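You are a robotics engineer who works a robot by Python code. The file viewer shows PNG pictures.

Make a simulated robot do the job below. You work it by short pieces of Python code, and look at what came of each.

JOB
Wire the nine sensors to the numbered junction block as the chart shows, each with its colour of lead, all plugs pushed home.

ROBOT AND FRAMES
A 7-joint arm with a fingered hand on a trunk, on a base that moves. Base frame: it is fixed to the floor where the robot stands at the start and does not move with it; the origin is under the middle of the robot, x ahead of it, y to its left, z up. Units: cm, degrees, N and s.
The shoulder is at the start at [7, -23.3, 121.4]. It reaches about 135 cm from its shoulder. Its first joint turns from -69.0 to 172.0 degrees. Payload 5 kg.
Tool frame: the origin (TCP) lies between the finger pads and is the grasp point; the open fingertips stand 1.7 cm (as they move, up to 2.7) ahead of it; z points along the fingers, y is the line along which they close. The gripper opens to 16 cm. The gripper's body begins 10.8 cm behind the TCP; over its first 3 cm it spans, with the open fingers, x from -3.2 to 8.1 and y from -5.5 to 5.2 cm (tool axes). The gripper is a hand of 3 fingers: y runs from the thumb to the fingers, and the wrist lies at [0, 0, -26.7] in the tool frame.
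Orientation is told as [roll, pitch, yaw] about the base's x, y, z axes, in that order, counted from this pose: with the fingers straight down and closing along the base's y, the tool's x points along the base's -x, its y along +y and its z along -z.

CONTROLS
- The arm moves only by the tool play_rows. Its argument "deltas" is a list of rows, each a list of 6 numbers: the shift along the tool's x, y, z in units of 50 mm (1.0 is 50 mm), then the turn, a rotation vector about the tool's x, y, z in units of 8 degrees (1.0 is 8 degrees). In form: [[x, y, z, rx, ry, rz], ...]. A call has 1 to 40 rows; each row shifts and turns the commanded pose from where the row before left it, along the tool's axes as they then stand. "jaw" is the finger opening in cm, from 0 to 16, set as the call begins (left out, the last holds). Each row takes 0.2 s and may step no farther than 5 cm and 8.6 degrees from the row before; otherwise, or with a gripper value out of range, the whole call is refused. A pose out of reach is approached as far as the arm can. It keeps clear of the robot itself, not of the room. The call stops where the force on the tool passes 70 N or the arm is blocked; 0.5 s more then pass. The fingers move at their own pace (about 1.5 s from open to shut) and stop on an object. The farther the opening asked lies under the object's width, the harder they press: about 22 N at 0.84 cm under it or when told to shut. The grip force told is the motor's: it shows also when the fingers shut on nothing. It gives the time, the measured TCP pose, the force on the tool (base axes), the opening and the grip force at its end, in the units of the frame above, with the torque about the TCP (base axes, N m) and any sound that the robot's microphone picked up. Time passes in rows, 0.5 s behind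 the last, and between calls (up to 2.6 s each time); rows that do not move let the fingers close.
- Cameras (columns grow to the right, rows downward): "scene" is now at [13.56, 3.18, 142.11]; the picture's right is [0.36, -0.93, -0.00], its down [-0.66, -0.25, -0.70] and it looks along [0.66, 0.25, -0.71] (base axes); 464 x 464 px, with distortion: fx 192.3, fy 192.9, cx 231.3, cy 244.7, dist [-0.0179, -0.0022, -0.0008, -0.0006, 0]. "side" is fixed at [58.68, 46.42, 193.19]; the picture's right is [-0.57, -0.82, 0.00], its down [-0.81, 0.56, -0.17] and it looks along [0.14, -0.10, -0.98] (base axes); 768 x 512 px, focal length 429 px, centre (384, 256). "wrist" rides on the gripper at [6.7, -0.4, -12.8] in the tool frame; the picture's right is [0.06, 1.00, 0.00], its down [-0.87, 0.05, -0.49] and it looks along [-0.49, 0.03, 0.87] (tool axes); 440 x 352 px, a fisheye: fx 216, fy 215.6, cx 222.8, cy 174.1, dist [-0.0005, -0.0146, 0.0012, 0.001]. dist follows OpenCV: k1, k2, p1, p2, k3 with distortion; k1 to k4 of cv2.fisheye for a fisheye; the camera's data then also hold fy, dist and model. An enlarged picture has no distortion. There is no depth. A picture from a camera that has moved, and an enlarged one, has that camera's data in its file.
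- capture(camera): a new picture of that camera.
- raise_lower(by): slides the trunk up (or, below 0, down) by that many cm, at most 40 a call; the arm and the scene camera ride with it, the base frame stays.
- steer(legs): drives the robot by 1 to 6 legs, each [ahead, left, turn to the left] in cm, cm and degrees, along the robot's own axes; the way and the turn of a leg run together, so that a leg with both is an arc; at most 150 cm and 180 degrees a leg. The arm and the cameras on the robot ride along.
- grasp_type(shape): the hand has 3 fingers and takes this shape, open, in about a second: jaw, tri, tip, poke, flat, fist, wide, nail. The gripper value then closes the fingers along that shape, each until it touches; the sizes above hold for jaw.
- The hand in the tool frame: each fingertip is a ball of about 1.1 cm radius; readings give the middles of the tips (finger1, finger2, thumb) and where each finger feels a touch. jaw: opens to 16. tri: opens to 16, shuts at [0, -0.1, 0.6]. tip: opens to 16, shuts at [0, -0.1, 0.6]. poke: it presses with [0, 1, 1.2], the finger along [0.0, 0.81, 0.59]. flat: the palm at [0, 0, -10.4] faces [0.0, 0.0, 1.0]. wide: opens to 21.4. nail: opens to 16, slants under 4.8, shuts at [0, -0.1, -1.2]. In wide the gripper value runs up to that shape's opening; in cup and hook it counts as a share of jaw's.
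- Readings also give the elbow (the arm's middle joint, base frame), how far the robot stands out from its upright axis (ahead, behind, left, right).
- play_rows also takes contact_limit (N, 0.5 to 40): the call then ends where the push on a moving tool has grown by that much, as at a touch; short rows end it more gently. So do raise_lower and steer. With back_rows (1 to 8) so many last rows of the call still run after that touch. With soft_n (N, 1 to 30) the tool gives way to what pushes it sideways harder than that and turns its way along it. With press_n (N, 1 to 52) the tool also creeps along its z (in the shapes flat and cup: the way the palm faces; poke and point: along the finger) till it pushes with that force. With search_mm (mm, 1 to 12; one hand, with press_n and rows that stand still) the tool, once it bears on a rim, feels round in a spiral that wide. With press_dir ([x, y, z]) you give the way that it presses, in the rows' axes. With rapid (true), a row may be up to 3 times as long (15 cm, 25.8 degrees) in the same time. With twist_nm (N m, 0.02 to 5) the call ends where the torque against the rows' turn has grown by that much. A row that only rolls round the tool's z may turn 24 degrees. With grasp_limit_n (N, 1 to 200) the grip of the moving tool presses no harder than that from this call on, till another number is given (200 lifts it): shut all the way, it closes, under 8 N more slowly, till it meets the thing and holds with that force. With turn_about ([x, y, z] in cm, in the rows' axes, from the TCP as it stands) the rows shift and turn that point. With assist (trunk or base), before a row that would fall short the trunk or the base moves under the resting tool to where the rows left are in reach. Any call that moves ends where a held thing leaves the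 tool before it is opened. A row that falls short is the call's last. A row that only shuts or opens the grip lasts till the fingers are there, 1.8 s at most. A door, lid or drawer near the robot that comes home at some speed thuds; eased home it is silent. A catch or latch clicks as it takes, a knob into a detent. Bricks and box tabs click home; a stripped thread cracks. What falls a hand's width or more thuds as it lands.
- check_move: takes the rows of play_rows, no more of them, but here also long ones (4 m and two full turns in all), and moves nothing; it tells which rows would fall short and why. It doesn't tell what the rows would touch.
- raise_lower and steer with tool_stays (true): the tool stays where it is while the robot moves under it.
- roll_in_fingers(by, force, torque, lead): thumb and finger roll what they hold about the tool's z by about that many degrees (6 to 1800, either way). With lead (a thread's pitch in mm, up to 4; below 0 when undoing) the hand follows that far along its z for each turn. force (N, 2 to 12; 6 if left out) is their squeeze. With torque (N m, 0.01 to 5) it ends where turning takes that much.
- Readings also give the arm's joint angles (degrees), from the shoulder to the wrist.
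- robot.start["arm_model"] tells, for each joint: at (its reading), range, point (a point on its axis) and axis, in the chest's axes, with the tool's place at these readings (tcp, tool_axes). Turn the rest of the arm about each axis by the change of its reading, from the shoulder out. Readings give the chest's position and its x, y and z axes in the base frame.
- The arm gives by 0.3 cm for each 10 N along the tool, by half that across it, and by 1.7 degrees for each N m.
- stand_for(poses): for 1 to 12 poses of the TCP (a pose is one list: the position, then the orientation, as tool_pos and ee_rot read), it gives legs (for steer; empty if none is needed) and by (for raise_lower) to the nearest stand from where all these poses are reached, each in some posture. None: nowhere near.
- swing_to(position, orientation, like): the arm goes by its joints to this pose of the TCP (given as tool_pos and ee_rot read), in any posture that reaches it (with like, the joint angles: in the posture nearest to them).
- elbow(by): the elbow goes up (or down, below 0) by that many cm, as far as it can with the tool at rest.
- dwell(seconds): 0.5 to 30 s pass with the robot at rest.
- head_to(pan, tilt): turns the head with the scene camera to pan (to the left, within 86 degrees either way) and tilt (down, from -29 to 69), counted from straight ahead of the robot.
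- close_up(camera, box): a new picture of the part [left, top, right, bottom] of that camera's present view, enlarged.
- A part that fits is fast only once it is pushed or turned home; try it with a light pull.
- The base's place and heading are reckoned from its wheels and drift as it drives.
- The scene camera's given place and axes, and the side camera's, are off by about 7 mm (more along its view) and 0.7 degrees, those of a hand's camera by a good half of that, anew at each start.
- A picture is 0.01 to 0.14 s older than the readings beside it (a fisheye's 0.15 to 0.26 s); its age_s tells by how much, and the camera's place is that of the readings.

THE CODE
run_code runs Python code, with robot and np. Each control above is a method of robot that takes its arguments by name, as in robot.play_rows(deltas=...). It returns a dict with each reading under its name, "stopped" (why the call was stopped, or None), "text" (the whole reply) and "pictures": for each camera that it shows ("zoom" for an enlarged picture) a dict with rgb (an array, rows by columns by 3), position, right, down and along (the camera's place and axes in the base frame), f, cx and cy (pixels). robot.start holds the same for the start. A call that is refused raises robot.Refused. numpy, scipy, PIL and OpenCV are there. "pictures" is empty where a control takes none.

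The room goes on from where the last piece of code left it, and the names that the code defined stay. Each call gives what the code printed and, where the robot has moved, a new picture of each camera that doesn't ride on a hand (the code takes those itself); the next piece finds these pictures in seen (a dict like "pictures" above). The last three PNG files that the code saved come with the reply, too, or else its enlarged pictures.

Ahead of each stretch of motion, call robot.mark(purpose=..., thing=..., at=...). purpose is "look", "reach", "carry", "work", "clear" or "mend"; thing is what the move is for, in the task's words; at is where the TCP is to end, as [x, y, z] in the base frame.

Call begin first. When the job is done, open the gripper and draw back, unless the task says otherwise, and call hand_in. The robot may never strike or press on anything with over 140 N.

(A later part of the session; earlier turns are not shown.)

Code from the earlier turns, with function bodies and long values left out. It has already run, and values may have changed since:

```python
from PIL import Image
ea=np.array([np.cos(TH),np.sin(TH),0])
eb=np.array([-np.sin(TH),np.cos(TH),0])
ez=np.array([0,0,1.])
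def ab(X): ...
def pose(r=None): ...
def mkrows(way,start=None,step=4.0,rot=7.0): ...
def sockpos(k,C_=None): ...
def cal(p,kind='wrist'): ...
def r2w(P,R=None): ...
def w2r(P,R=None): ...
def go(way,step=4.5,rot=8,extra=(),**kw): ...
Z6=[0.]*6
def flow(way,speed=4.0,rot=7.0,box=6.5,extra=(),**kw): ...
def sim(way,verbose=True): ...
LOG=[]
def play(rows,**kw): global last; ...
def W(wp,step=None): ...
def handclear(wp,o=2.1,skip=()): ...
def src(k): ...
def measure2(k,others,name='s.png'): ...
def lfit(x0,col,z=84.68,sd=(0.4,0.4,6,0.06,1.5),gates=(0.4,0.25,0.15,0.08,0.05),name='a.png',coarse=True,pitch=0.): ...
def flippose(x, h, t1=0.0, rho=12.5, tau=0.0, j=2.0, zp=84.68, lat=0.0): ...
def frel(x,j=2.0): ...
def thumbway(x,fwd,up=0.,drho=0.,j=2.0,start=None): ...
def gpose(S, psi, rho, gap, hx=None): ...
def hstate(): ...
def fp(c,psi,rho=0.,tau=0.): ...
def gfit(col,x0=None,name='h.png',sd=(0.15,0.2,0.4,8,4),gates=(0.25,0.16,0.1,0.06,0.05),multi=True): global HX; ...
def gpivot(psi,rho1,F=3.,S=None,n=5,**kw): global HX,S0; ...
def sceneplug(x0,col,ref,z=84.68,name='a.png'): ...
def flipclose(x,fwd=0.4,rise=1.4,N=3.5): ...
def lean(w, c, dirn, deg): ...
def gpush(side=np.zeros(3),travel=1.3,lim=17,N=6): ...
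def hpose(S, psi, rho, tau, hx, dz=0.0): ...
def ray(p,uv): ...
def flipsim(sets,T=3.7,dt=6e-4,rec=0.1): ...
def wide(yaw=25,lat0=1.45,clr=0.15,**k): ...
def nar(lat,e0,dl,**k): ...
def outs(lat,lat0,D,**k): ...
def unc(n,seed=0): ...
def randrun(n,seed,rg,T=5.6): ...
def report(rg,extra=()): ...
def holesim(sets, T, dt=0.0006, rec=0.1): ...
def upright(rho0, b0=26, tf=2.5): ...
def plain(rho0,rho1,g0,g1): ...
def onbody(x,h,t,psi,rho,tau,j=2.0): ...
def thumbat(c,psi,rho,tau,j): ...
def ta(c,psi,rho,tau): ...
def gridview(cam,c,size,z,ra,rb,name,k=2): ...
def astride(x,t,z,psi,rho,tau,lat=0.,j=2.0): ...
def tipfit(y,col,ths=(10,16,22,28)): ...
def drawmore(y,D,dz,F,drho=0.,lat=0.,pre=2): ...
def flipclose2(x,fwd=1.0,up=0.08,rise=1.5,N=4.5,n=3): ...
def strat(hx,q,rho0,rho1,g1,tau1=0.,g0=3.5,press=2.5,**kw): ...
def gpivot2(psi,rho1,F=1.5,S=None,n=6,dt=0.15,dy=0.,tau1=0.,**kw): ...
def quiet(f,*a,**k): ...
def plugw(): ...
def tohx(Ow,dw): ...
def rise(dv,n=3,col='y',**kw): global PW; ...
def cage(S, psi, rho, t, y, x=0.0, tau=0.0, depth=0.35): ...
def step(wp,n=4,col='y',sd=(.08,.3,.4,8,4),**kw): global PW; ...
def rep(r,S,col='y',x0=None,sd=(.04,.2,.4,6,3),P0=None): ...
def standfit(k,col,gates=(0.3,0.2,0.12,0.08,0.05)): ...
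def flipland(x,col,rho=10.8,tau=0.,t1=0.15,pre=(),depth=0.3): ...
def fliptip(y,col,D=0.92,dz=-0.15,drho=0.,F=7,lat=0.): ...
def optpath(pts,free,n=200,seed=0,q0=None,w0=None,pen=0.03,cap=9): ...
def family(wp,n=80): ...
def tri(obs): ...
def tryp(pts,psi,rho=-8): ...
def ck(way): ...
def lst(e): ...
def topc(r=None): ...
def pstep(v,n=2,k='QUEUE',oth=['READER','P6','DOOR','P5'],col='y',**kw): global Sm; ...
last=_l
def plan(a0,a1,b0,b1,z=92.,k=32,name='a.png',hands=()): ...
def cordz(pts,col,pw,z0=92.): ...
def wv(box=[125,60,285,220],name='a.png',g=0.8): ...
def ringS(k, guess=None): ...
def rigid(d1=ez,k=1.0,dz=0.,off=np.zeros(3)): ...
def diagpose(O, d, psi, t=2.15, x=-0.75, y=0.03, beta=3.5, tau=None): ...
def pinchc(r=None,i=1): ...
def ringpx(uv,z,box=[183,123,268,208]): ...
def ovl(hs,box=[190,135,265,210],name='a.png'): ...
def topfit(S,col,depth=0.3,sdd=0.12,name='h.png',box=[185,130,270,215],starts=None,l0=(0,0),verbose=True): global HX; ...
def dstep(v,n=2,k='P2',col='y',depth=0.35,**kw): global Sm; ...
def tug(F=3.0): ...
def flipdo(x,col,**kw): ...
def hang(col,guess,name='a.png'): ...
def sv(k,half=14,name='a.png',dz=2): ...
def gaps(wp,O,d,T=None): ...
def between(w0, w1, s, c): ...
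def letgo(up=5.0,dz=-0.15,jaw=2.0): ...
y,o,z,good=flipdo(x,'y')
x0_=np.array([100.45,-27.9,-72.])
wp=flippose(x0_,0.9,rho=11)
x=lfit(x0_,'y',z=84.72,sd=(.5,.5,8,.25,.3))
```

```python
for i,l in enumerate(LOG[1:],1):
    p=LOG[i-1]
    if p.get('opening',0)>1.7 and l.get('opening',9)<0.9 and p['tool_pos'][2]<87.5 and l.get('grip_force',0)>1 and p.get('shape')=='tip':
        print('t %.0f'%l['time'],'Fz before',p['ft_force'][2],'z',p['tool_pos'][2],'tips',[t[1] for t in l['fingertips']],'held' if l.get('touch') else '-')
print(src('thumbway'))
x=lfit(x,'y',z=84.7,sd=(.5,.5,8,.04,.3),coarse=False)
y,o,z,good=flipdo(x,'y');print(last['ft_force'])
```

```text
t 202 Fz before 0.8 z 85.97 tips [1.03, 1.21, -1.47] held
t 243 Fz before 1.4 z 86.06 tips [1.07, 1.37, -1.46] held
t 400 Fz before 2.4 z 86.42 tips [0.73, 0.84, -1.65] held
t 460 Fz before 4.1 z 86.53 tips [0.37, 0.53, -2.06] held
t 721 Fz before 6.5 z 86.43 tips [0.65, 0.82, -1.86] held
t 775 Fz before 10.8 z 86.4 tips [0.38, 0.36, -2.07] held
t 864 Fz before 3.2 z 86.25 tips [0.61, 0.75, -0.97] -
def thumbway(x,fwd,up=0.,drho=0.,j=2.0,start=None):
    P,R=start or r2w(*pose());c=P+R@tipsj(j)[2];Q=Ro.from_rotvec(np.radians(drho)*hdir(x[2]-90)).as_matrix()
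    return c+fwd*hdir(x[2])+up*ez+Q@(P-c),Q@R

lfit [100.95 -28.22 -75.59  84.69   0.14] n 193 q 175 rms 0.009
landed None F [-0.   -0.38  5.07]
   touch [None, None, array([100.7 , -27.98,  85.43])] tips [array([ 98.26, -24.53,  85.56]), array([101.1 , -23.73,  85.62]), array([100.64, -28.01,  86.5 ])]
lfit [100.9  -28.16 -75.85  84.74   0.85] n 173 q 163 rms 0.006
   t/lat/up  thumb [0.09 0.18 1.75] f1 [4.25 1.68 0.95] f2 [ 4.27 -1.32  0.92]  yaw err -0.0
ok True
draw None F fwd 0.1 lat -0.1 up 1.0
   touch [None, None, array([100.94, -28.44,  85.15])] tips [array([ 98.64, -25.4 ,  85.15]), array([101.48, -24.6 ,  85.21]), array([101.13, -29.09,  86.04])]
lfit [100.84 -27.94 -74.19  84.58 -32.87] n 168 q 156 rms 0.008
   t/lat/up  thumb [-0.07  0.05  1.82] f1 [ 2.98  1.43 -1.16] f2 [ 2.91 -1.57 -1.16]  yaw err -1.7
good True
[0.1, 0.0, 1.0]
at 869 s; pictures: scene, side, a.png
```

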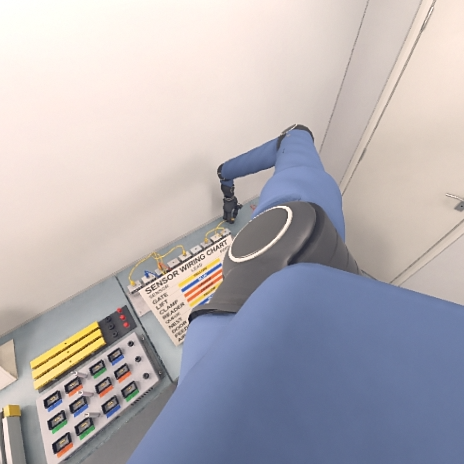

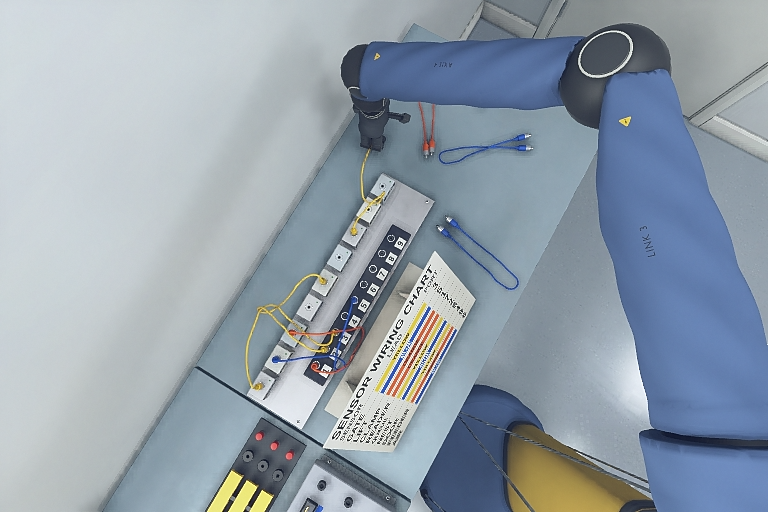

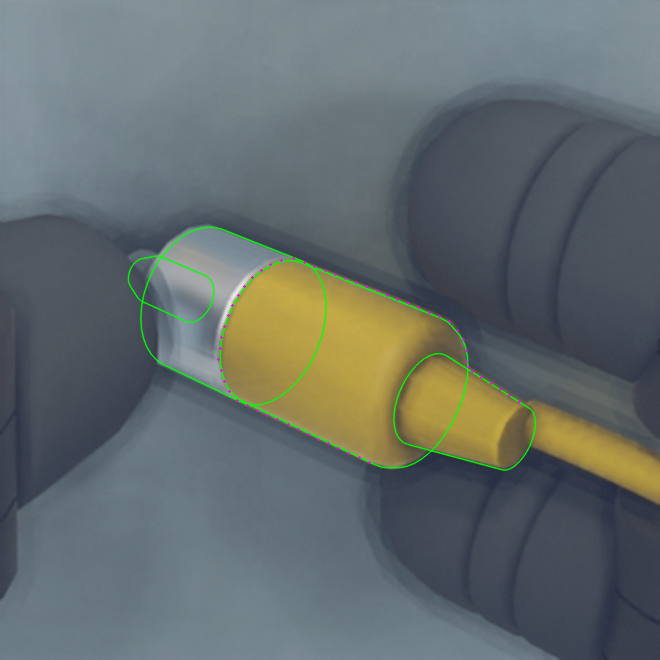

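```python
r=play(mkrows([W(thumbway(z,0.33,0.0),1)])+[Z6],jaw=1.4,grasp_limit_n=3.5);print(r['ft_force'],r['fingertips'],r.get('touch'),r['grip_force'])
z2=lfit(z,'y',z=z[3],pitch=z[4],sd=(0.3,0.3,6,0.1,8),coarse=False);o=frel(z2,1.4)
```

```text
[-0.2, -1.1, -0.3] [[1.48, 1.72, 0.6], [-1.54, 1.71, 0.49], [0.03, -1.85, 0.42]] [None, None, [0.03, -1.07, 1.16]] 3.5
lfit [100.96 -27.95 -75.34  84.56 -34.78] n 124 q 112 rms 0.009
   t/lat/up  thumb [-0.1   0.04  1.85] f1 [ 2.41  1.52 -0.78] f2 [ 2.39 -1.48 -0.81]  yaw err -0.4
at 869 s; pictures: scene, side, a.png
```

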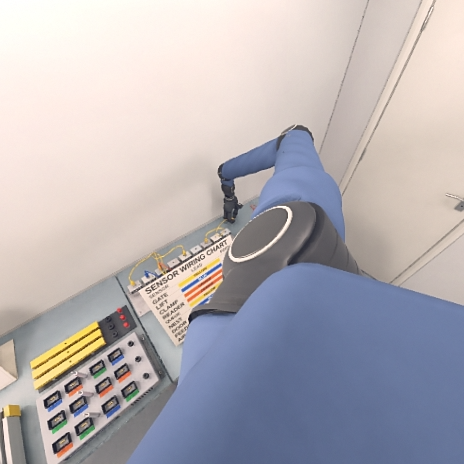

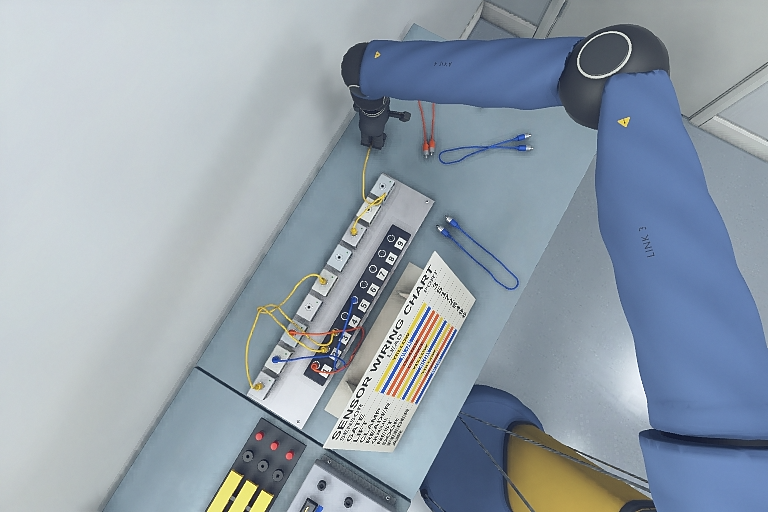

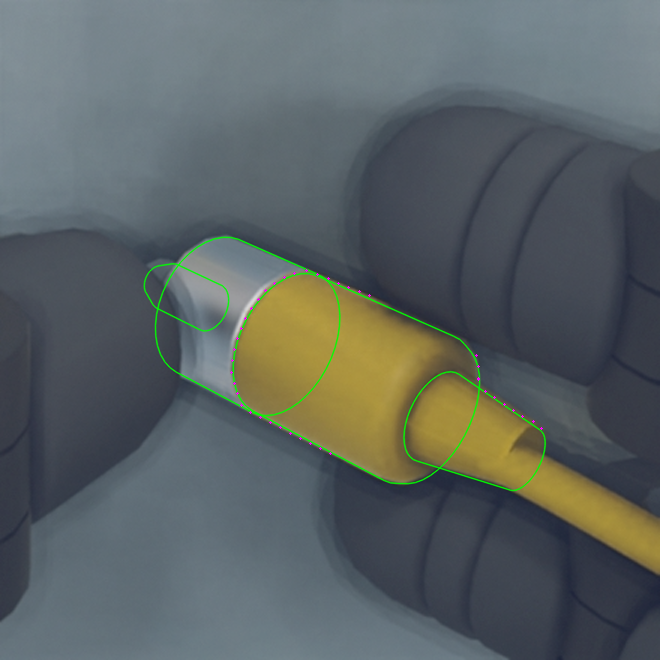

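```python
r=play(mkrows([W(thumbway(z2,0.42,0.72),0.3)]));print(r['ft_force'],r['fingertips'],r.get('touch'),r['grip_force'])
best=None
z3=lfit(z2,'y',z=84.72,pitch=-45,sd=(0.3,0.3,6,0.2,10),coarse=False);o=frel(z3,1.4)
```

```text
[-0.9, 0.4, 0.2] [[1.48, 1.62, 0.64], [-1.45, 1.57, 0.56], [0.01, -1.63, 0.46]] None 2.9
lfit [101.14 -28.33 -78.31  84.96 -38.89] n 120 q 88 rms 0.017
   t/lat/up  thumb [0.28 0.06 2.1 ] f1 [ 2.54  1.72 -0.65] f2 [ 2.64 -1.28 -0.78]  yaw err 2.6
at 870 s; pictures: scene, side, a.png
```

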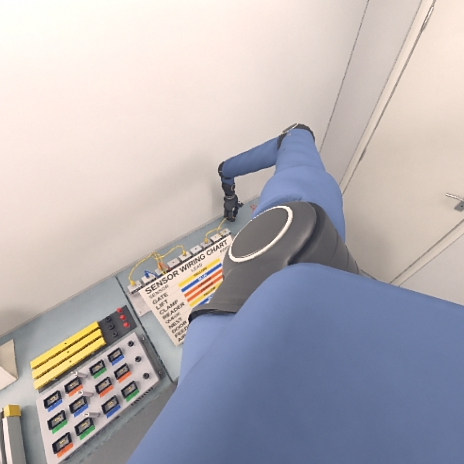

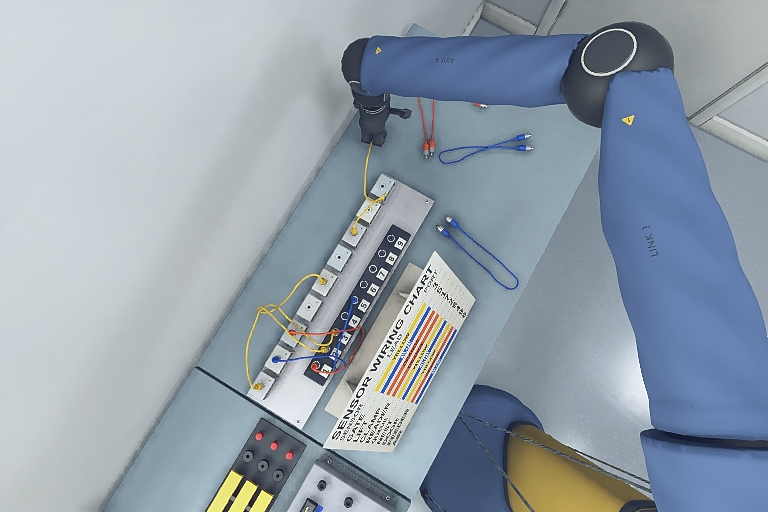

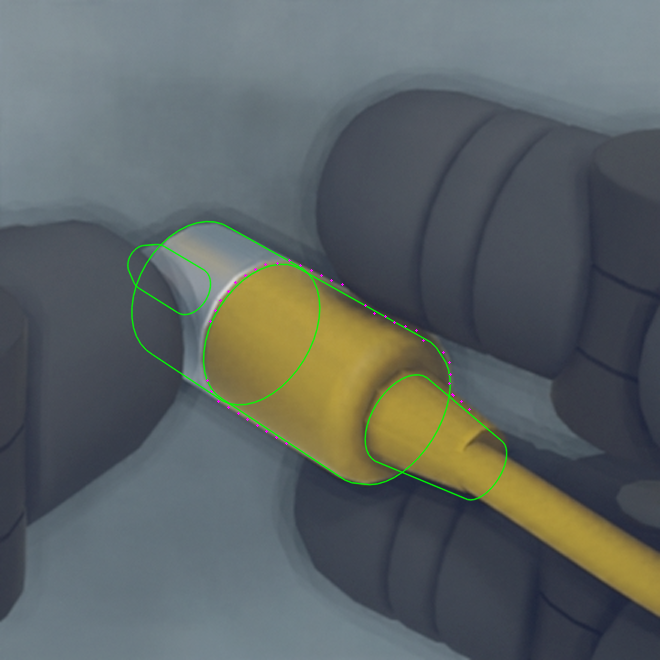

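```python
r=flipclose(z3,fwd=0.25,rise=1.0);hx=gfit('y',x0=[0,0.2,2.0,27,0],sd=(.15,.2,.5,10,5))
```

```text
shut None [-0.63  0.07  0.4 ] 0.92 3.5 [[1.59, 1.32, 0.63], [-1.55, 1.33, 0.49], [-0.04, -1.47, 0.48]] [[0.72, 0.9, 0.35], [-0.76, 1.03, 0.4], [-0.05, -0.54, 0.88]]
gfit [-0.04  0.56  1.77 30.1  -0.79] pin end [-0.07 -0.63  2.65] n 128 q 99 rms 0.019 sd [0.03 0.05 0.09 1.52 1.28] t of pads [2.15 2.23 0.86] gaps [0.15 0.03 0.06]
at 872 s; pictures: scene, side, h.png
```

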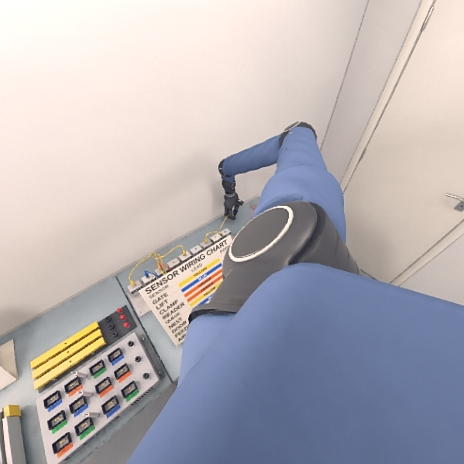

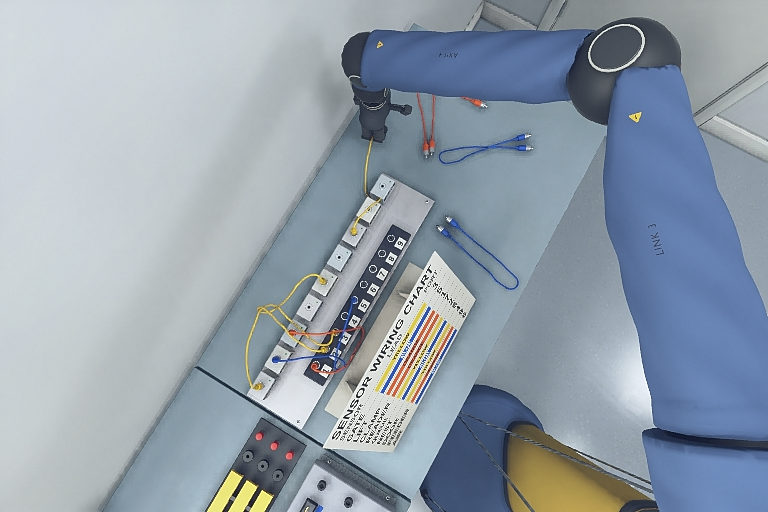

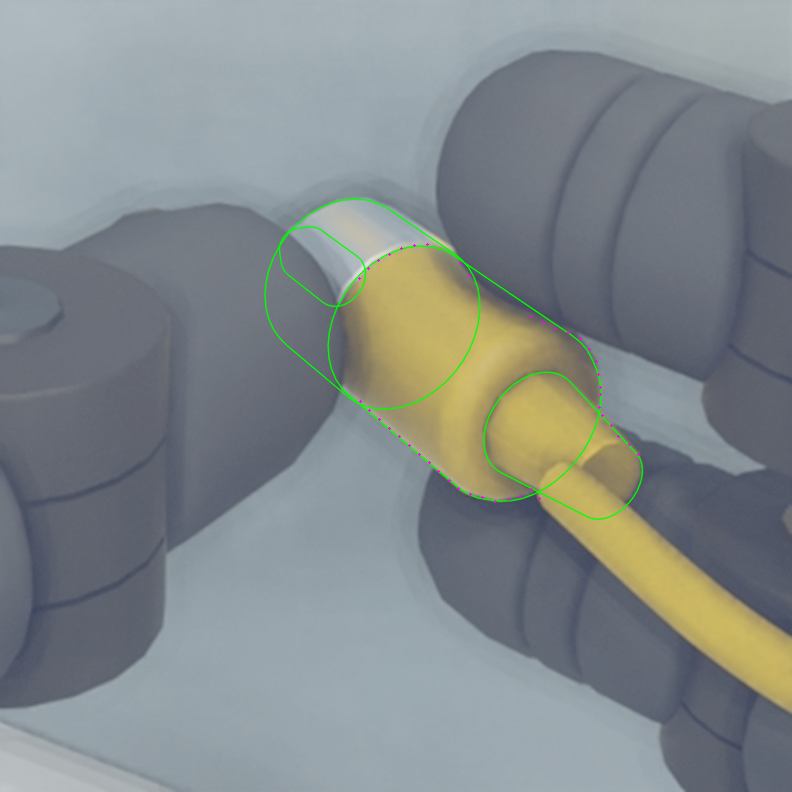

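```python
im=plan(72,104,6,40,z=90.5,k=28,name='a.png');sv('P4',half=16,name='b.png')
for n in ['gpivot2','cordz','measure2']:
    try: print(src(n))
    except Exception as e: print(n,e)
```

```text
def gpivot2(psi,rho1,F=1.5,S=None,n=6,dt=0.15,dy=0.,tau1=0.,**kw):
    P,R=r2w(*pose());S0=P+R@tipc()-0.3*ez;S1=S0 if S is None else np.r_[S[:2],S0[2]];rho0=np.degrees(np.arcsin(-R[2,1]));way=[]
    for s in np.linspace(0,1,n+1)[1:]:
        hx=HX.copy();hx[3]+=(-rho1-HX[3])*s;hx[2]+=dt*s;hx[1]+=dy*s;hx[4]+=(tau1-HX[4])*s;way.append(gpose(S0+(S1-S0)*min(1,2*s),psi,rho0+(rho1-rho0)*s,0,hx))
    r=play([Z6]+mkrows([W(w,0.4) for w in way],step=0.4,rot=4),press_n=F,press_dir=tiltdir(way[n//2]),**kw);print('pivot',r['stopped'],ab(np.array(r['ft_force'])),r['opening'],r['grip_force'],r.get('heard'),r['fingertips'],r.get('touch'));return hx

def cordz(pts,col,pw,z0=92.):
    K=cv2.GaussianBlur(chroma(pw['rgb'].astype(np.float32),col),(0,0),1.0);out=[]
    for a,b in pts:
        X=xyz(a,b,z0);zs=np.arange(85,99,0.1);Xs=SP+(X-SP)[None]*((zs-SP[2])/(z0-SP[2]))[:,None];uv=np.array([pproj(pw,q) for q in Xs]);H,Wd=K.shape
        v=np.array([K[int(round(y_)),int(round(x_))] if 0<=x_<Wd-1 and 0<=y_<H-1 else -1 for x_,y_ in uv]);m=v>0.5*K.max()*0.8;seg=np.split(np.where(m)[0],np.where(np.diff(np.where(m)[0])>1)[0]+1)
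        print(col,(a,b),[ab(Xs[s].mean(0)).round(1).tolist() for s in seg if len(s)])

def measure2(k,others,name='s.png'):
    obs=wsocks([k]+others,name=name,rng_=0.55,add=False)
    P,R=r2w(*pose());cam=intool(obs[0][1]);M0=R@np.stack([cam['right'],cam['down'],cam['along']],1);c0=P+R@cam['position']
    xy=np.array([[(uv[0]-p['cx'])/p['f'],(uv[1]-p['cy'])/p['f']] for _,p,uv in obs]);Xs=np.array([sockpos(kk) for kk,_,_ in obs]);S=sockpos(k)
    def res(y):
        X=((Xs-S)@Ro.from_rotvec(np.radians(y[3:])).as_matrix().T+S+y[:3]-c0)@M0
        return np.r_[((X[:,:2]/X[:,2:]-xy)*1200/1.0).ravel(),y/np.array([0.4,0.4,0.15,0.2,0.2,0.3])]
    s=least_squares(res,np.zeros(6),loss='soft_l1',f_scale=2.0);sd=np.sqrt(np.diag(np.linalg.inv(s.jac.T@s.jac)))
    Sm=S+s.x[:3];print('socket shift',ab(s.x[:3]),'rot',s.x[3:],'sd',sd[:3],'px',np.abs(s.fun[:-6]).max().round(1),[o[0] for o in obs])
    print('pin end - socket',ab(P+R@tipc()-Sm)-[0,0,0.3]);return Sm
at 872 s; pictures: a.png, b.png
```

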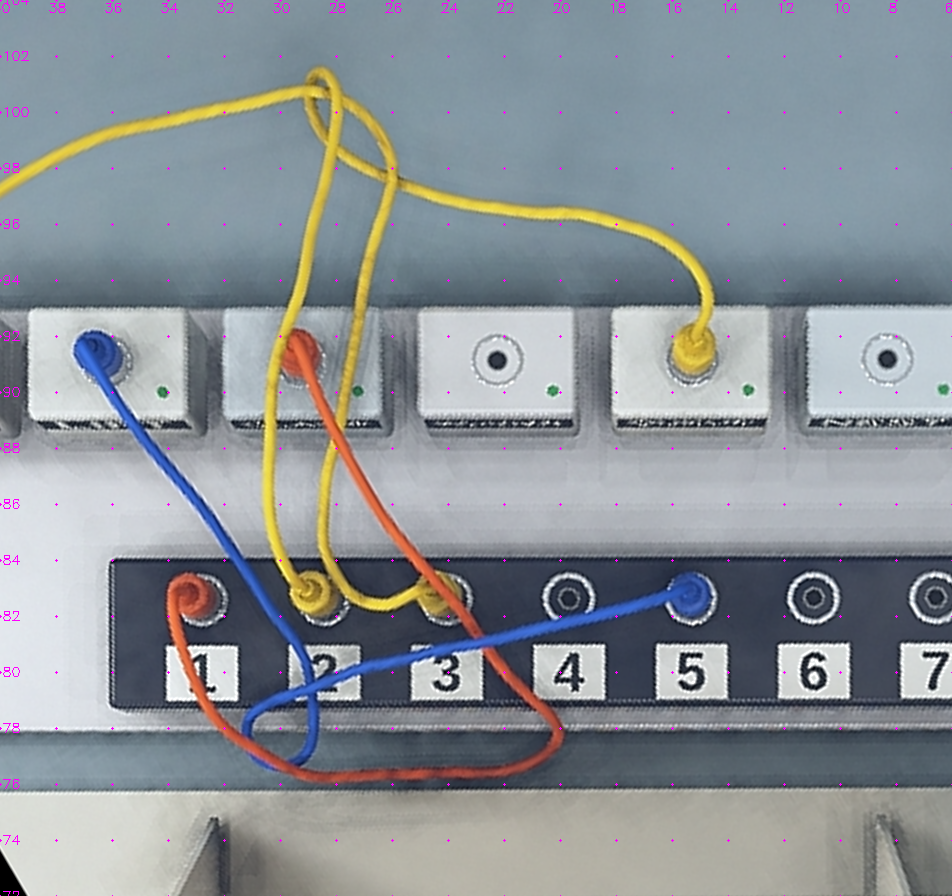

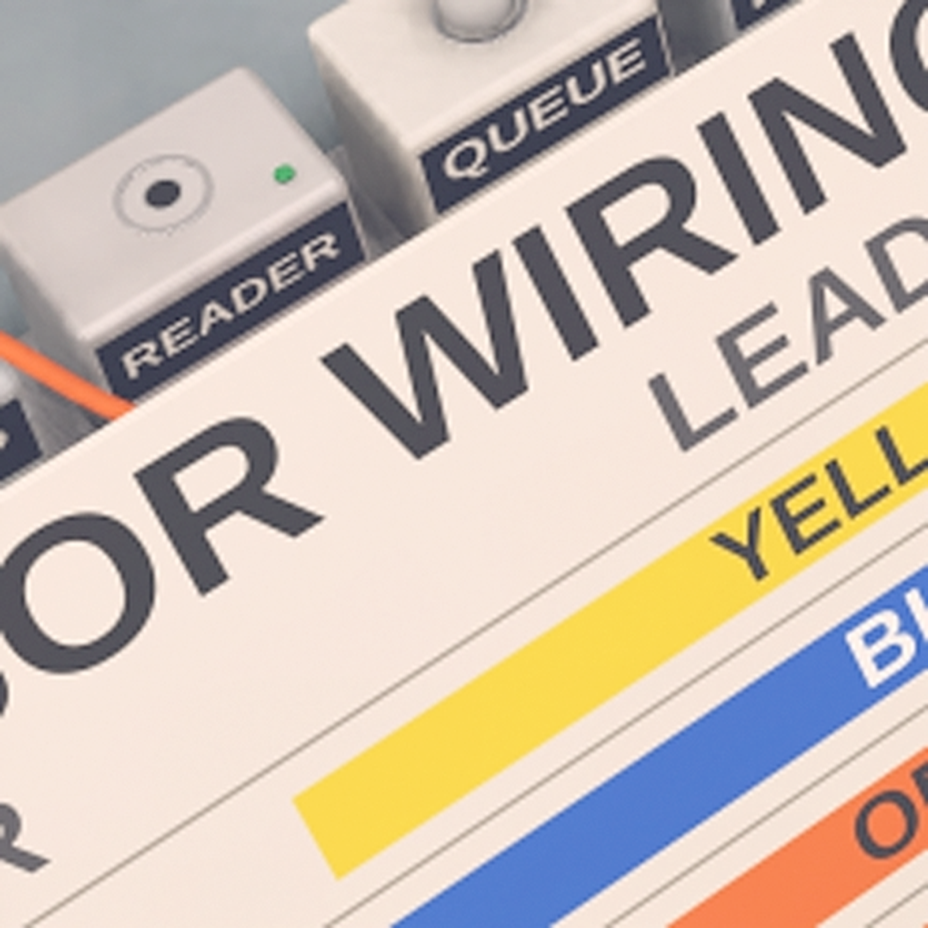

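```python
P,R=r2w(*pose());S=sockpos('P4');print(ab(S));psi=-165;rho=-4
hov=gpose(S+2.3*ea,psi,rho,6.0)
way=[(P+5*ez+1*eb,R),fp((101.5,-18,98),-88,8),fp((102,-5,101),-115,5),fp((101.5,10,102),-145,2),fp((99,19,102.5),-165,0),fp((91,20,102),-165,-3),hov,gpose(S+2.3*ea,psi,rho,1.0),gpose(S,psi,rho,0.5),gpose(S,psi,rho,-0.3)]
print(sim(way));[print(handclear(w,0.9)) for w in way]
```

```text
[82.89 19.78 87.39]
    [101. -27.  93.] [ 50.  88. -79.  73. -62.  -4.  -0.] m 22 chart 28.2 wall 6.0
    [102. -18.  99.] [ 54.  87. -74.  79. -73.  -6.  17.] m 11 chart 28.1 wall 3.6
    [102.  -5. 102.] [ 58.  82. -70.  85. -82.  -6.  55.] m 2 chart 25.5 wall 1.5
    [101.  10. 103.] [ 60.  76. -67.  93. -86.  -8.  98.] m -2 chart 24.8 wall 1.6
    [ 99.  19. 103.] [ 60.  72. -66. 100. -87. -10. 128.] m -3 chart 22.0 wall 3.1
    [ 91.  20. 103.] [ 56.  77. -67. 114. -82. -13. 137.] m -0 chart 13.4 wall 9.8
    [86. 20. 96.] [ 50.  79. -70. 118. -73. -18. 138.] m 7 chart 7.5 wall 16.9
    [86. 20. 91.] [ 47.  77. -72. 115. -68. -21. 135.] m 14 chart 7.2 wall 19.0
    [83. 20. 91.] [ 45.  78. -73. 117. -66. -22. 136.] m 18 chart 4.9 wall 21.1
    [83. 20. 90.] [ 45.  77. -73. 117. -66. -23. 135.] m 18 chart 4.8 wall 21.1
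(-2.6439508717794626, 4.780953345608925, 1.5081526142749624, 0.007043125286715698)
sens 8.4 block 20.8 wall 7.2 table 7.4 plug 21.6 DOOR
sens 9.4 block 20.0 wall 5.4 table 12.9 plug 15.7 DOOR
sens 12.5 block 20.5 wall 3.9 table 16.0 plug 11.0 DOOR
sens 12.8 block 20.3 wall 3.1 table 17.0 plug 11.4 QUEUE
sens 12.1 block 18.7 wall 5.4 table 17.6 plug 8.5 QUEUE
sens 10.9 block 14.2 wall 13.7 table 17.1 plug 6.4 QUEUE
sens 5.2 block 7.3 wall 18.9 table 10.9 plug 3.6 QUEUE
sens 0.8 block 2.3 wall 18.9 table 5.9 plug 2.3 P5
sens 1.9 block 1.8 wall 21.2 table 5.4 plug 1.3 P3
sens 1.4 block 1.0 wall 21.2 table 4.6 plug 1.2 P3
at 872 s; pictures: none, as the robot has not moved
```

```python
way=[(P+5*ez+1*eb,R),fp((101,-18,97),-88,6,-4),fp((101,-5,99.5),-115,-2,-7),fp((100.5,10,100.5),-145,-7,-5),fp((98,19,101),-165,-8),fp((91,20,101),-165,-6),hov]
print(sim(way));[print(handclear(w,0.9)) for w in way]
way_b=[(P+5*ez+1*eb,R),fp((101,-18,97),-88,6,4),fp((101,-5,99.5),-115,-2,7),fp((100.5,10,100.5),-145,-7,5),fp((98,19,101),-165,-8),fp((91,20,101),-165,-6),hov]
print(sim(way_b));[print(handclear(w,0.9)) for w in way_b]
```

```text
[101. -27.  93.] [ 50.  88. -79.  73. -62.  -4.  -0.] m 22 chart 28.2 wall 6.0
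    [101. -18.  98.] [ 55.  85. -74.  74. -76.  -3.  14.] m 8 chart 28.7 wall 1.7
    [101.  -5. 100.] [ 56.  83. -70.  81. -79.   5.  49.] m 5 chart 25.4 wall 1.0
    [100.  10. 101.] [ 55.  82. -68.  97. -70.  -2.  96.] m 8 chart 22.6 wall 2.5
    [ 98.  19. 102.] [ 56.  76. -67. 107. -76. -16. 130.] m 8 chart 19.1 wall 7.8
    [ 91.  20. 102.] [ 55.  78. -68. 116. -78. -16. 137.] m 6 chart 12.6 wall 13.1
    [86. 20. 96.] [ 50.  79. -71. 118. -72. -18. 138.] m 9 chart 7.5 wall 17.6
(4.865812004774885, 7.487396927256395, 0.9739515892654538, 0.008824915196899142)
sens 8.4 block 20.8 wall 7.2 table 7.4 plug 21.6 DOOR
sens 8.4 block 19.3 wall 4.0 table 11.8 plug 15.5 DOOR
sens 10.7 block 18.8 wall 3.3 table 14.4 plug 9.7 DOOR
sens 10.7 block 18.3 wall 4.5 table 15.6 plug 9.6 DOOR
sens 10.1 block 16.7 wall 7.2 table 16.3 plug 6.7 QUEUE
sens 9.8 block 13.2 wall 14.0 table 16.2 plug 5.6 QUEUE
sens 5.2 block 7.3 wall 18.9 table 10.9 plug 3.6 QUEUE
    [101. -27.  93.] [ 50.  88. -79.  73. -62.  -4.  -0.] m 22 chart 28.2 wall 6.0
    [101. -18.  98.] [ 52.  90. -75.  83. -65.  -4.  19.] m 19 chart 26.9 wall 6.1
    [101.  -5. 100.] [ 55.  89. -73.  94. -66.  -7.  57.] m 18 chart 22.4 wall 6.4
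    [100.  10. 101.] [ 57.  81. -71. 102. -72. -14. 101.] m 12 chart 21.3 wall 7.2
    [ 98.  19. 102.] [ 58.  76. -69. 107. -76. -16. 130.] m 8 chart 19.1 wall 8.6
    [ 91.  20. 102.] [ 57.  78. -70. 116. -77. -16. 137.] m 7 chart 12.6 wall 13.1
    [86. 20. 96.] [ 52.  79. -73. 118. -72. -18. 138.] m 9 chart 7.5 wall 17.6
(6.6983536057249395, 7.487398297505214, 6.0309262624507625, 0.0031094674077626412)
sens 8.4 block 20.8 wall 7.2 table 7.4 plug 21.6 DOOR
sens 8.3 block 19.1 wall 7.8 table 11.8 plug 15.1 DOOR
sens 10.7 block 18.8 wall 6.0 table 14.4 plug 9.5 DOOR
sens 10.7 block 18.4 wall 5.1 table 15.6 plug 9.7 DOOR
sens 10.1 block 16.7 wall 7.2 table 16.3 plug 6.7 QUEUE
sens 9.8 block 13.2 wall 14.0 table 16.2 plug 5.6 QUEUE
sens 5.2 block 7.3 wall 18.9 table 10.9 plug 3.6 QUEUE
at 872 s; pictures: none, as the robot has not moved
```

```python
robot.mark(purpose='carry',thing='yellow plug from DOOR to port 4',at=[float(v) for v in w2r(*gpose(S,psi,rho,0))[0]])
r=flow([W(w) for w in way_b[:5]],speed=3.0,rot=6.5);print(r.get('touch'),r['fingertips'])
im=plan(74,110,-16,30,z=91,k=22,name='a.png')
```

```text
rows 25
t 877.2 stopped: None
  tool_pos [81.0, 57.47, 101.47] | ee_rot [7.8, 0.0, -50.0] | ft_force [0.9, -0.1, 1.0] | torque [0.04, 0.0, -0.02] | opening 0.85 | grip_force 3.6 | fingertips [[1.53, 1.24, 0.47], [-1.57, 1.35, 0.56], [-0.04, -1.47, 0.48]] | joint angles [58.3, 77.0, -69.6, 107.4, -75.7, -15.1, 129.6] | elbow [69.41, 12.86, 144.49]
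  * touch [[0.6, 0.87, 0.41], [-0.66, 1.03, 0.4], [0.01, -0.48, 0.91]]
  * joints allow a turn about the tool's z of [40.0, -300.0]
   pinch ab [ 98.01  18.34 100.93] psi 80.6 tilt 3.2 roll 4.4 elbow ab [ 69. -17. 144.] chart 19.1 wall 10.1
[[0.6, 0.87, 0.41], [-0.66, 1.03, 0.4], [0.01, -0.48, 0.91]] [[1.53, 1.24, 0.47], [-1.57, 1.35, 0.56], [-0.04, -1.47, 0.48]]
at 877 s; pictures: scene, side, a.png
```

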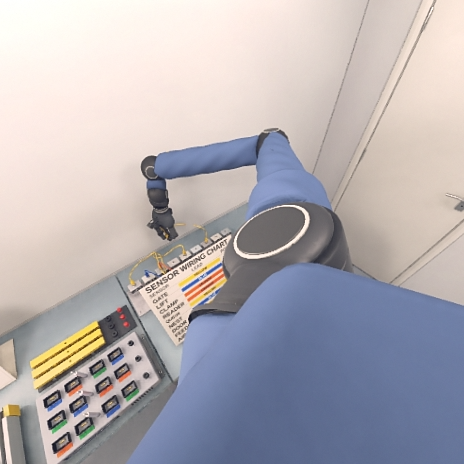

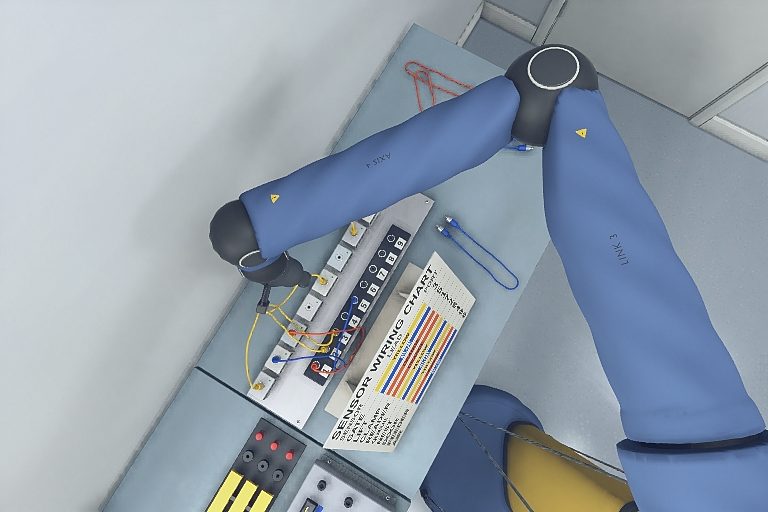

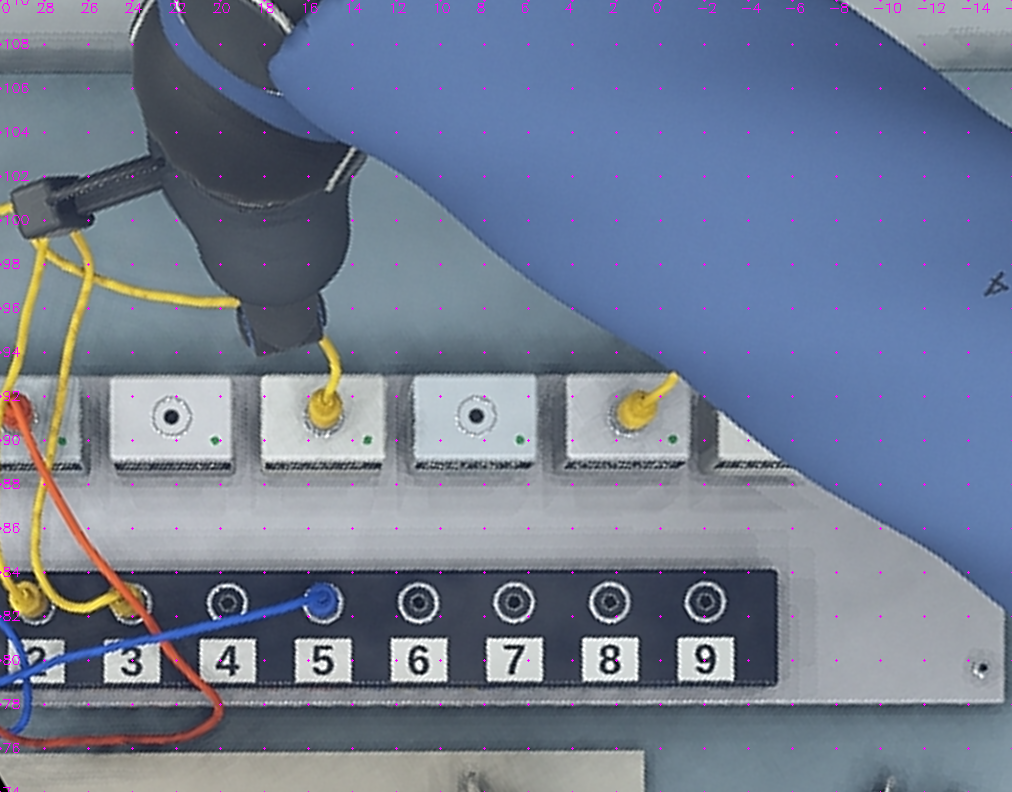

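```python
pc=sv('NEST',half=40,name='b.png',dz=6)
r=flow([W(way_b[5]),W(hov,2.0)],speed=3.0,extra=[Z6]);print(r.get('touch'),r['fingertips'])
hx=gfit('y');OTH=['P6','P7','READER','NEST'];Sm=measure2('P4',OTH)
Image.fromarray(robot.capture(camera='wrist')['pictures']['wrist']['rgb']).resize((1100,880),Image.LANCZOS).save('a.png')
```

```text
rows 14
t 880.1 stopped: None
  tool_pos [69.43, 53.07, 96.52] | ee_rot [4.3, 0.9, -50.1] | ft_force [0.2, 0.3, -0.1] | torque [-0.05, -0.03, 0.02] | opening 0.85 | grip_force 3.4 | fingertips [[1.53, 1.24, 0.47], [-1.57, 1.35, 0.56], [-0.04, -1.47, 0.48]] | joint angles [51.2, 79.9, -71.9, 119.2, -71.5, -18.3, 137.8] | elbow [67.95, 9.93, 143.91]
  * touch [[0.63, 0.85, 0.42], [-0.73, 0.96, 0.39], [0.06, -0.44, 0.89]]
  * joints allow a turn about the tool's z of [30.0, -310.0]
   pinch ab [85.62 19.22 95.97] psi 80.6 tilt 2.6 roll 0.8 elbow ab [ 66. -19. 144.] chart 7.1 wall 19.9
[[0.63, 0.85, 0.42], [-0.73, 0.96, 0.39], [0.06, -0.44, 0.89]] [[1.53, 1.24, 0.47], [-1.57, 1.35, 0.56], [-0.04, -1.47, 0.48]]
gfit [-0.04  0.56  1.83 24.94  0.41] pin end [-0.02 -0.46  2.8 ] n 117 q 107 rms 0.009 sd [0.04 0.04 0.08 1.4  1.22] t of pads [2.22 2.21 1.08] gaps [0.06 0.07 0.13]
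   P4 off [-0.1   0.26] q 0.71
   P6 off [-0.5   0.01] q 0.04
   P7 off [-0.12  0.37] q 0.70
   READER off [-0.2   0.25] q 0.49
   NEST off [-0.21  0.39] q 0.53
socket shift [-0.11  0.11 -0.08] rot [-0.08  0.05  0.1 ] sd [0.02 0.01 0.04] px 0.4 ['P4', 'P7', 'READER', 'NEST']
pin end - socket [ 2.47 -0.    6.08]
at 880 s; pictures: scene, side, h.png, s.png, a.png
```

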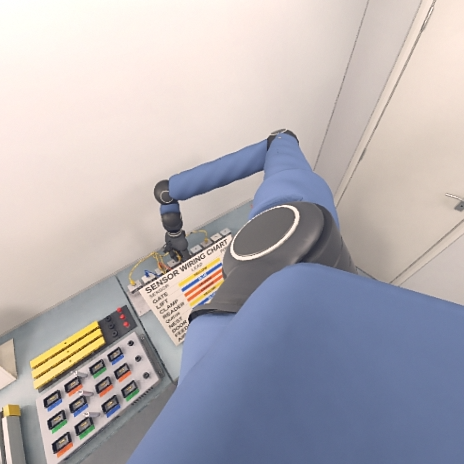

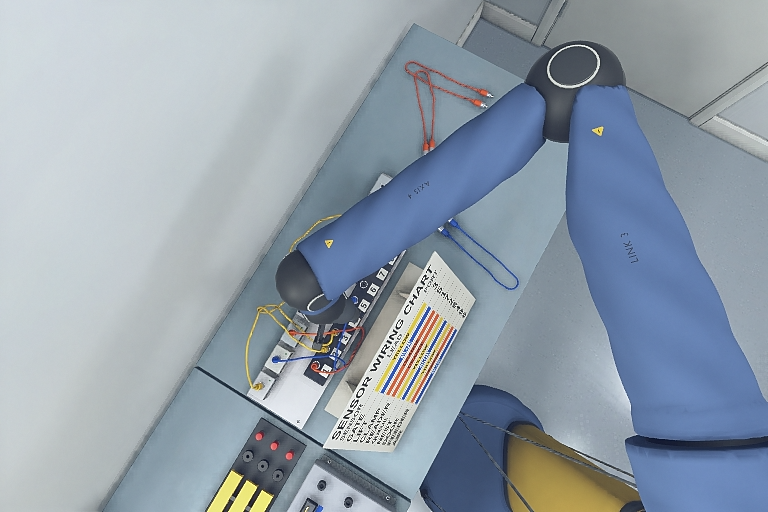

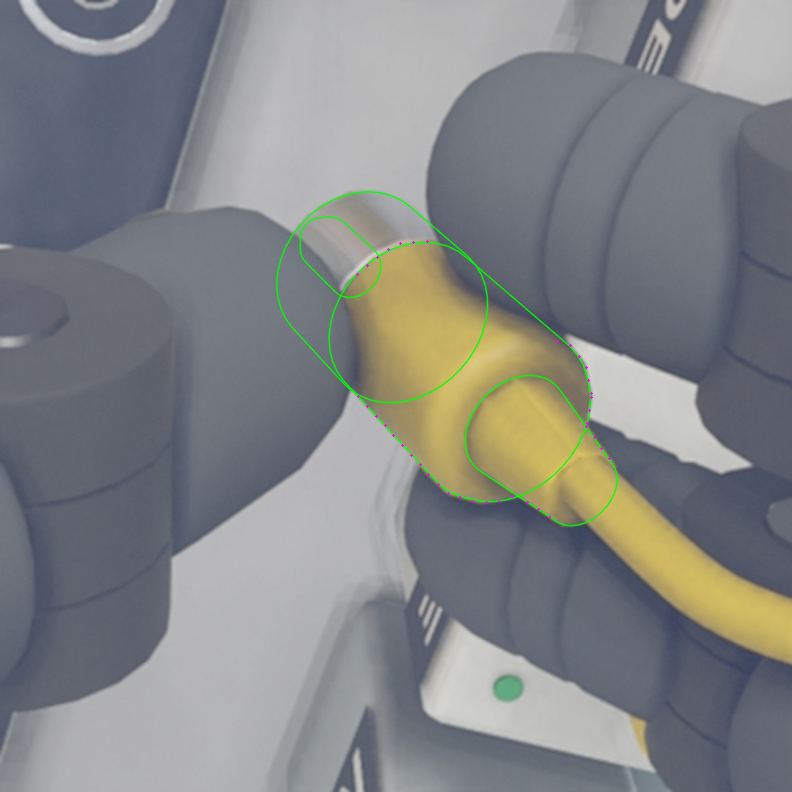

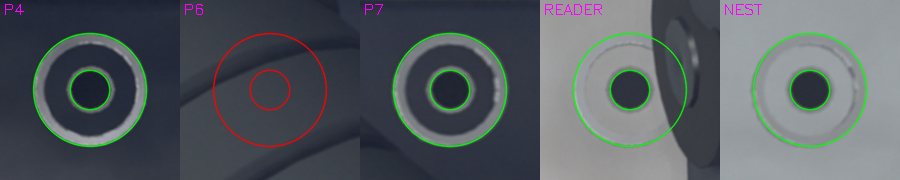

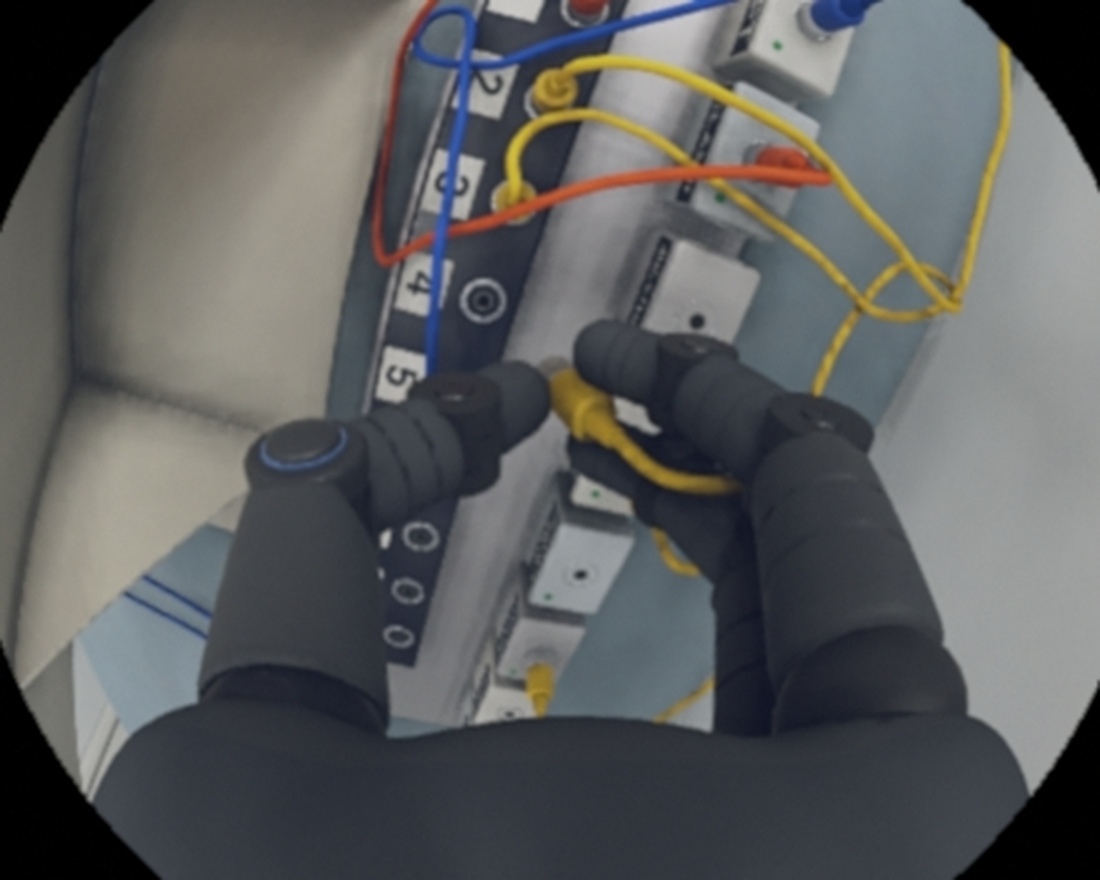

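```python
pw=cal(robot.capture(camera='wrist')['pictures']['wrist'])
cordz([(82.2,18),(81.7,19.8),(81.3,22)],'b',pw,z0=90.5)
cordz([(84,24.7),(82,23.2),(80,22),(78,20.1)],'o',pw,z0=90.5)
for rho_ in (-4,-8,-12):
    w=gpose(Sm,psi,rho_,-0.3);T=np.array(last['fingertips']);print(rho_,ab(w[0]+w[1]@T[2]),ab(w[0]+w[1]@T[0]),handclear(w,0.85),sim([w],verbose=False))
```

```text
b (82.2, 18) []
b (81.7, 19.8) [[81.5, 19.8, 92.8]]
b (81.3, 22) [[81.1, 21.9, 92.3]]
o (84, 24.7) [[84.1, 24.8, 89.7]]
o (82, 23.2) [[82.5, 23.5, 85.4], [82.3, 23.4, 87.6], [82.0, 23.2, 89.9]]
o (80, 22) [[80.1, 22.0, 89.7], [79.9, 21.9, 92.0]]
o (78, 20.1) [[78.2, 20.2, 85.9]]
-4 [81.65 19.58 89.56] [83.85 21.8  89.74] sens 1.7 block 1.0 wall 21.6 table 4.7 plug 1.0 P3 (14.71448933655677, 4.366230611656677, 20.502406763185803, 0.0041986563045414965)
-8 [81.5  19.54 89.47] [83.69 21.75 89.84] sens 2.1 block 0.9 wall 22.1 table 4.8 plug 1.0 P3 (16.950746080390847, 2.7517589760259256, 21.536348882862242, 0.005460427350100616)
-12 [81.36 19.5  89.37] [83.51 21.71 89.93] sens 2.4 block 0.8 wall 22.7 table 4.9 plug 1.0 P3 (19.303466113492494, 1.0919183283834224, 22.56605569475451, 0.008647848836102175)
at 880 s; pictures: none, as the robot has not moved
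```

```python
rho=-7
way=[W(gpose(Sm+2.1*ea,psi,rho,3.0),1.5),W(gpose(Sm+1.7*ea,psi,rho,1.1),1.0),W(gpose(Sm+0.6*ea,psi,rho,0.7),0.6),W(gpose(Sm,psi,rho,0.6),0.4)]
r=go(way,extra=[Z6]);hx=gfit('y',multi=False);Sm=measure2('P4',['P6','P7','P8','READER','NEST']);wv([110,50,300,240]);print(hstate())
```

```text
t 882.7 stopped: None
  tool_pos [67.02, 51.96, 91.09] | ee_rot [6.8, -0.3, -50.0] | ft_force [0.9, 0.9, 0.3] | torque [-0.02, -0.01, 0.02] | opening 0.85 | grip_force 3.7 | fingertips [[1.53, 1.24, 0.47], [-1.57, 1.35, 0.56], [0.03, -1.42, 0.41]] | joint angles [47.8, 79.3, -76.9, 120.2, -63.6, -25.9, 136.7] | elbow [67.7, 9.85, 142.73]
  * touch [[0.66, 0.91, 0.45], [-0.69, 0.99, 0.41], [-0.03, -0.38, 0.85]]
  * joints allow a turn about the tool's z of [30.0, -300.0]
   pinch ab [83.   19.22 90.56] psi 80.6 tilt 2.5 roll 3.6 elbow ab [ 66. -19. 143.] chart 3.1 wall 23.2
gfit [-0.02  0.55  1.83 25.04  1.21] pin end [ 0.03 -0.48  2.8 ] n 115 q 96 rms 0.014 sd [0.04 0.04 0.08 1.51 1.31] t of pads [2.21 2.24 1.17] gaps [0.05 0.08 0.11]
   P4 off [-0.02  0.23] q 0.31
   P6 off [-0.03  0.29] q 0.53
   P7 off [-0.05  0.32] q 0.74
   P8 off [-0.04  0.33] q 0.74
   READER off [-0.14  0.26] q 0.29
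   NEST off [-0.15  0.38] q 0.52
socket shift [-0.04  0.16 -0.08] rot [-0.1   0.24  0.21] sd [0.02 0.01 0.03] px 1.1 ['P4', 'P6', 'P7', 'P8', 'READER', 'NEST']
pin end - socket [-0.15 -0.03  0.64]
pin tip [82.7  19.91 87.95] psi -164.8 rho -6.8 tau 0.3 lean [17.55  3.79]
at 883 s; pictures: scene, side, h.png, s.png, a.png
```

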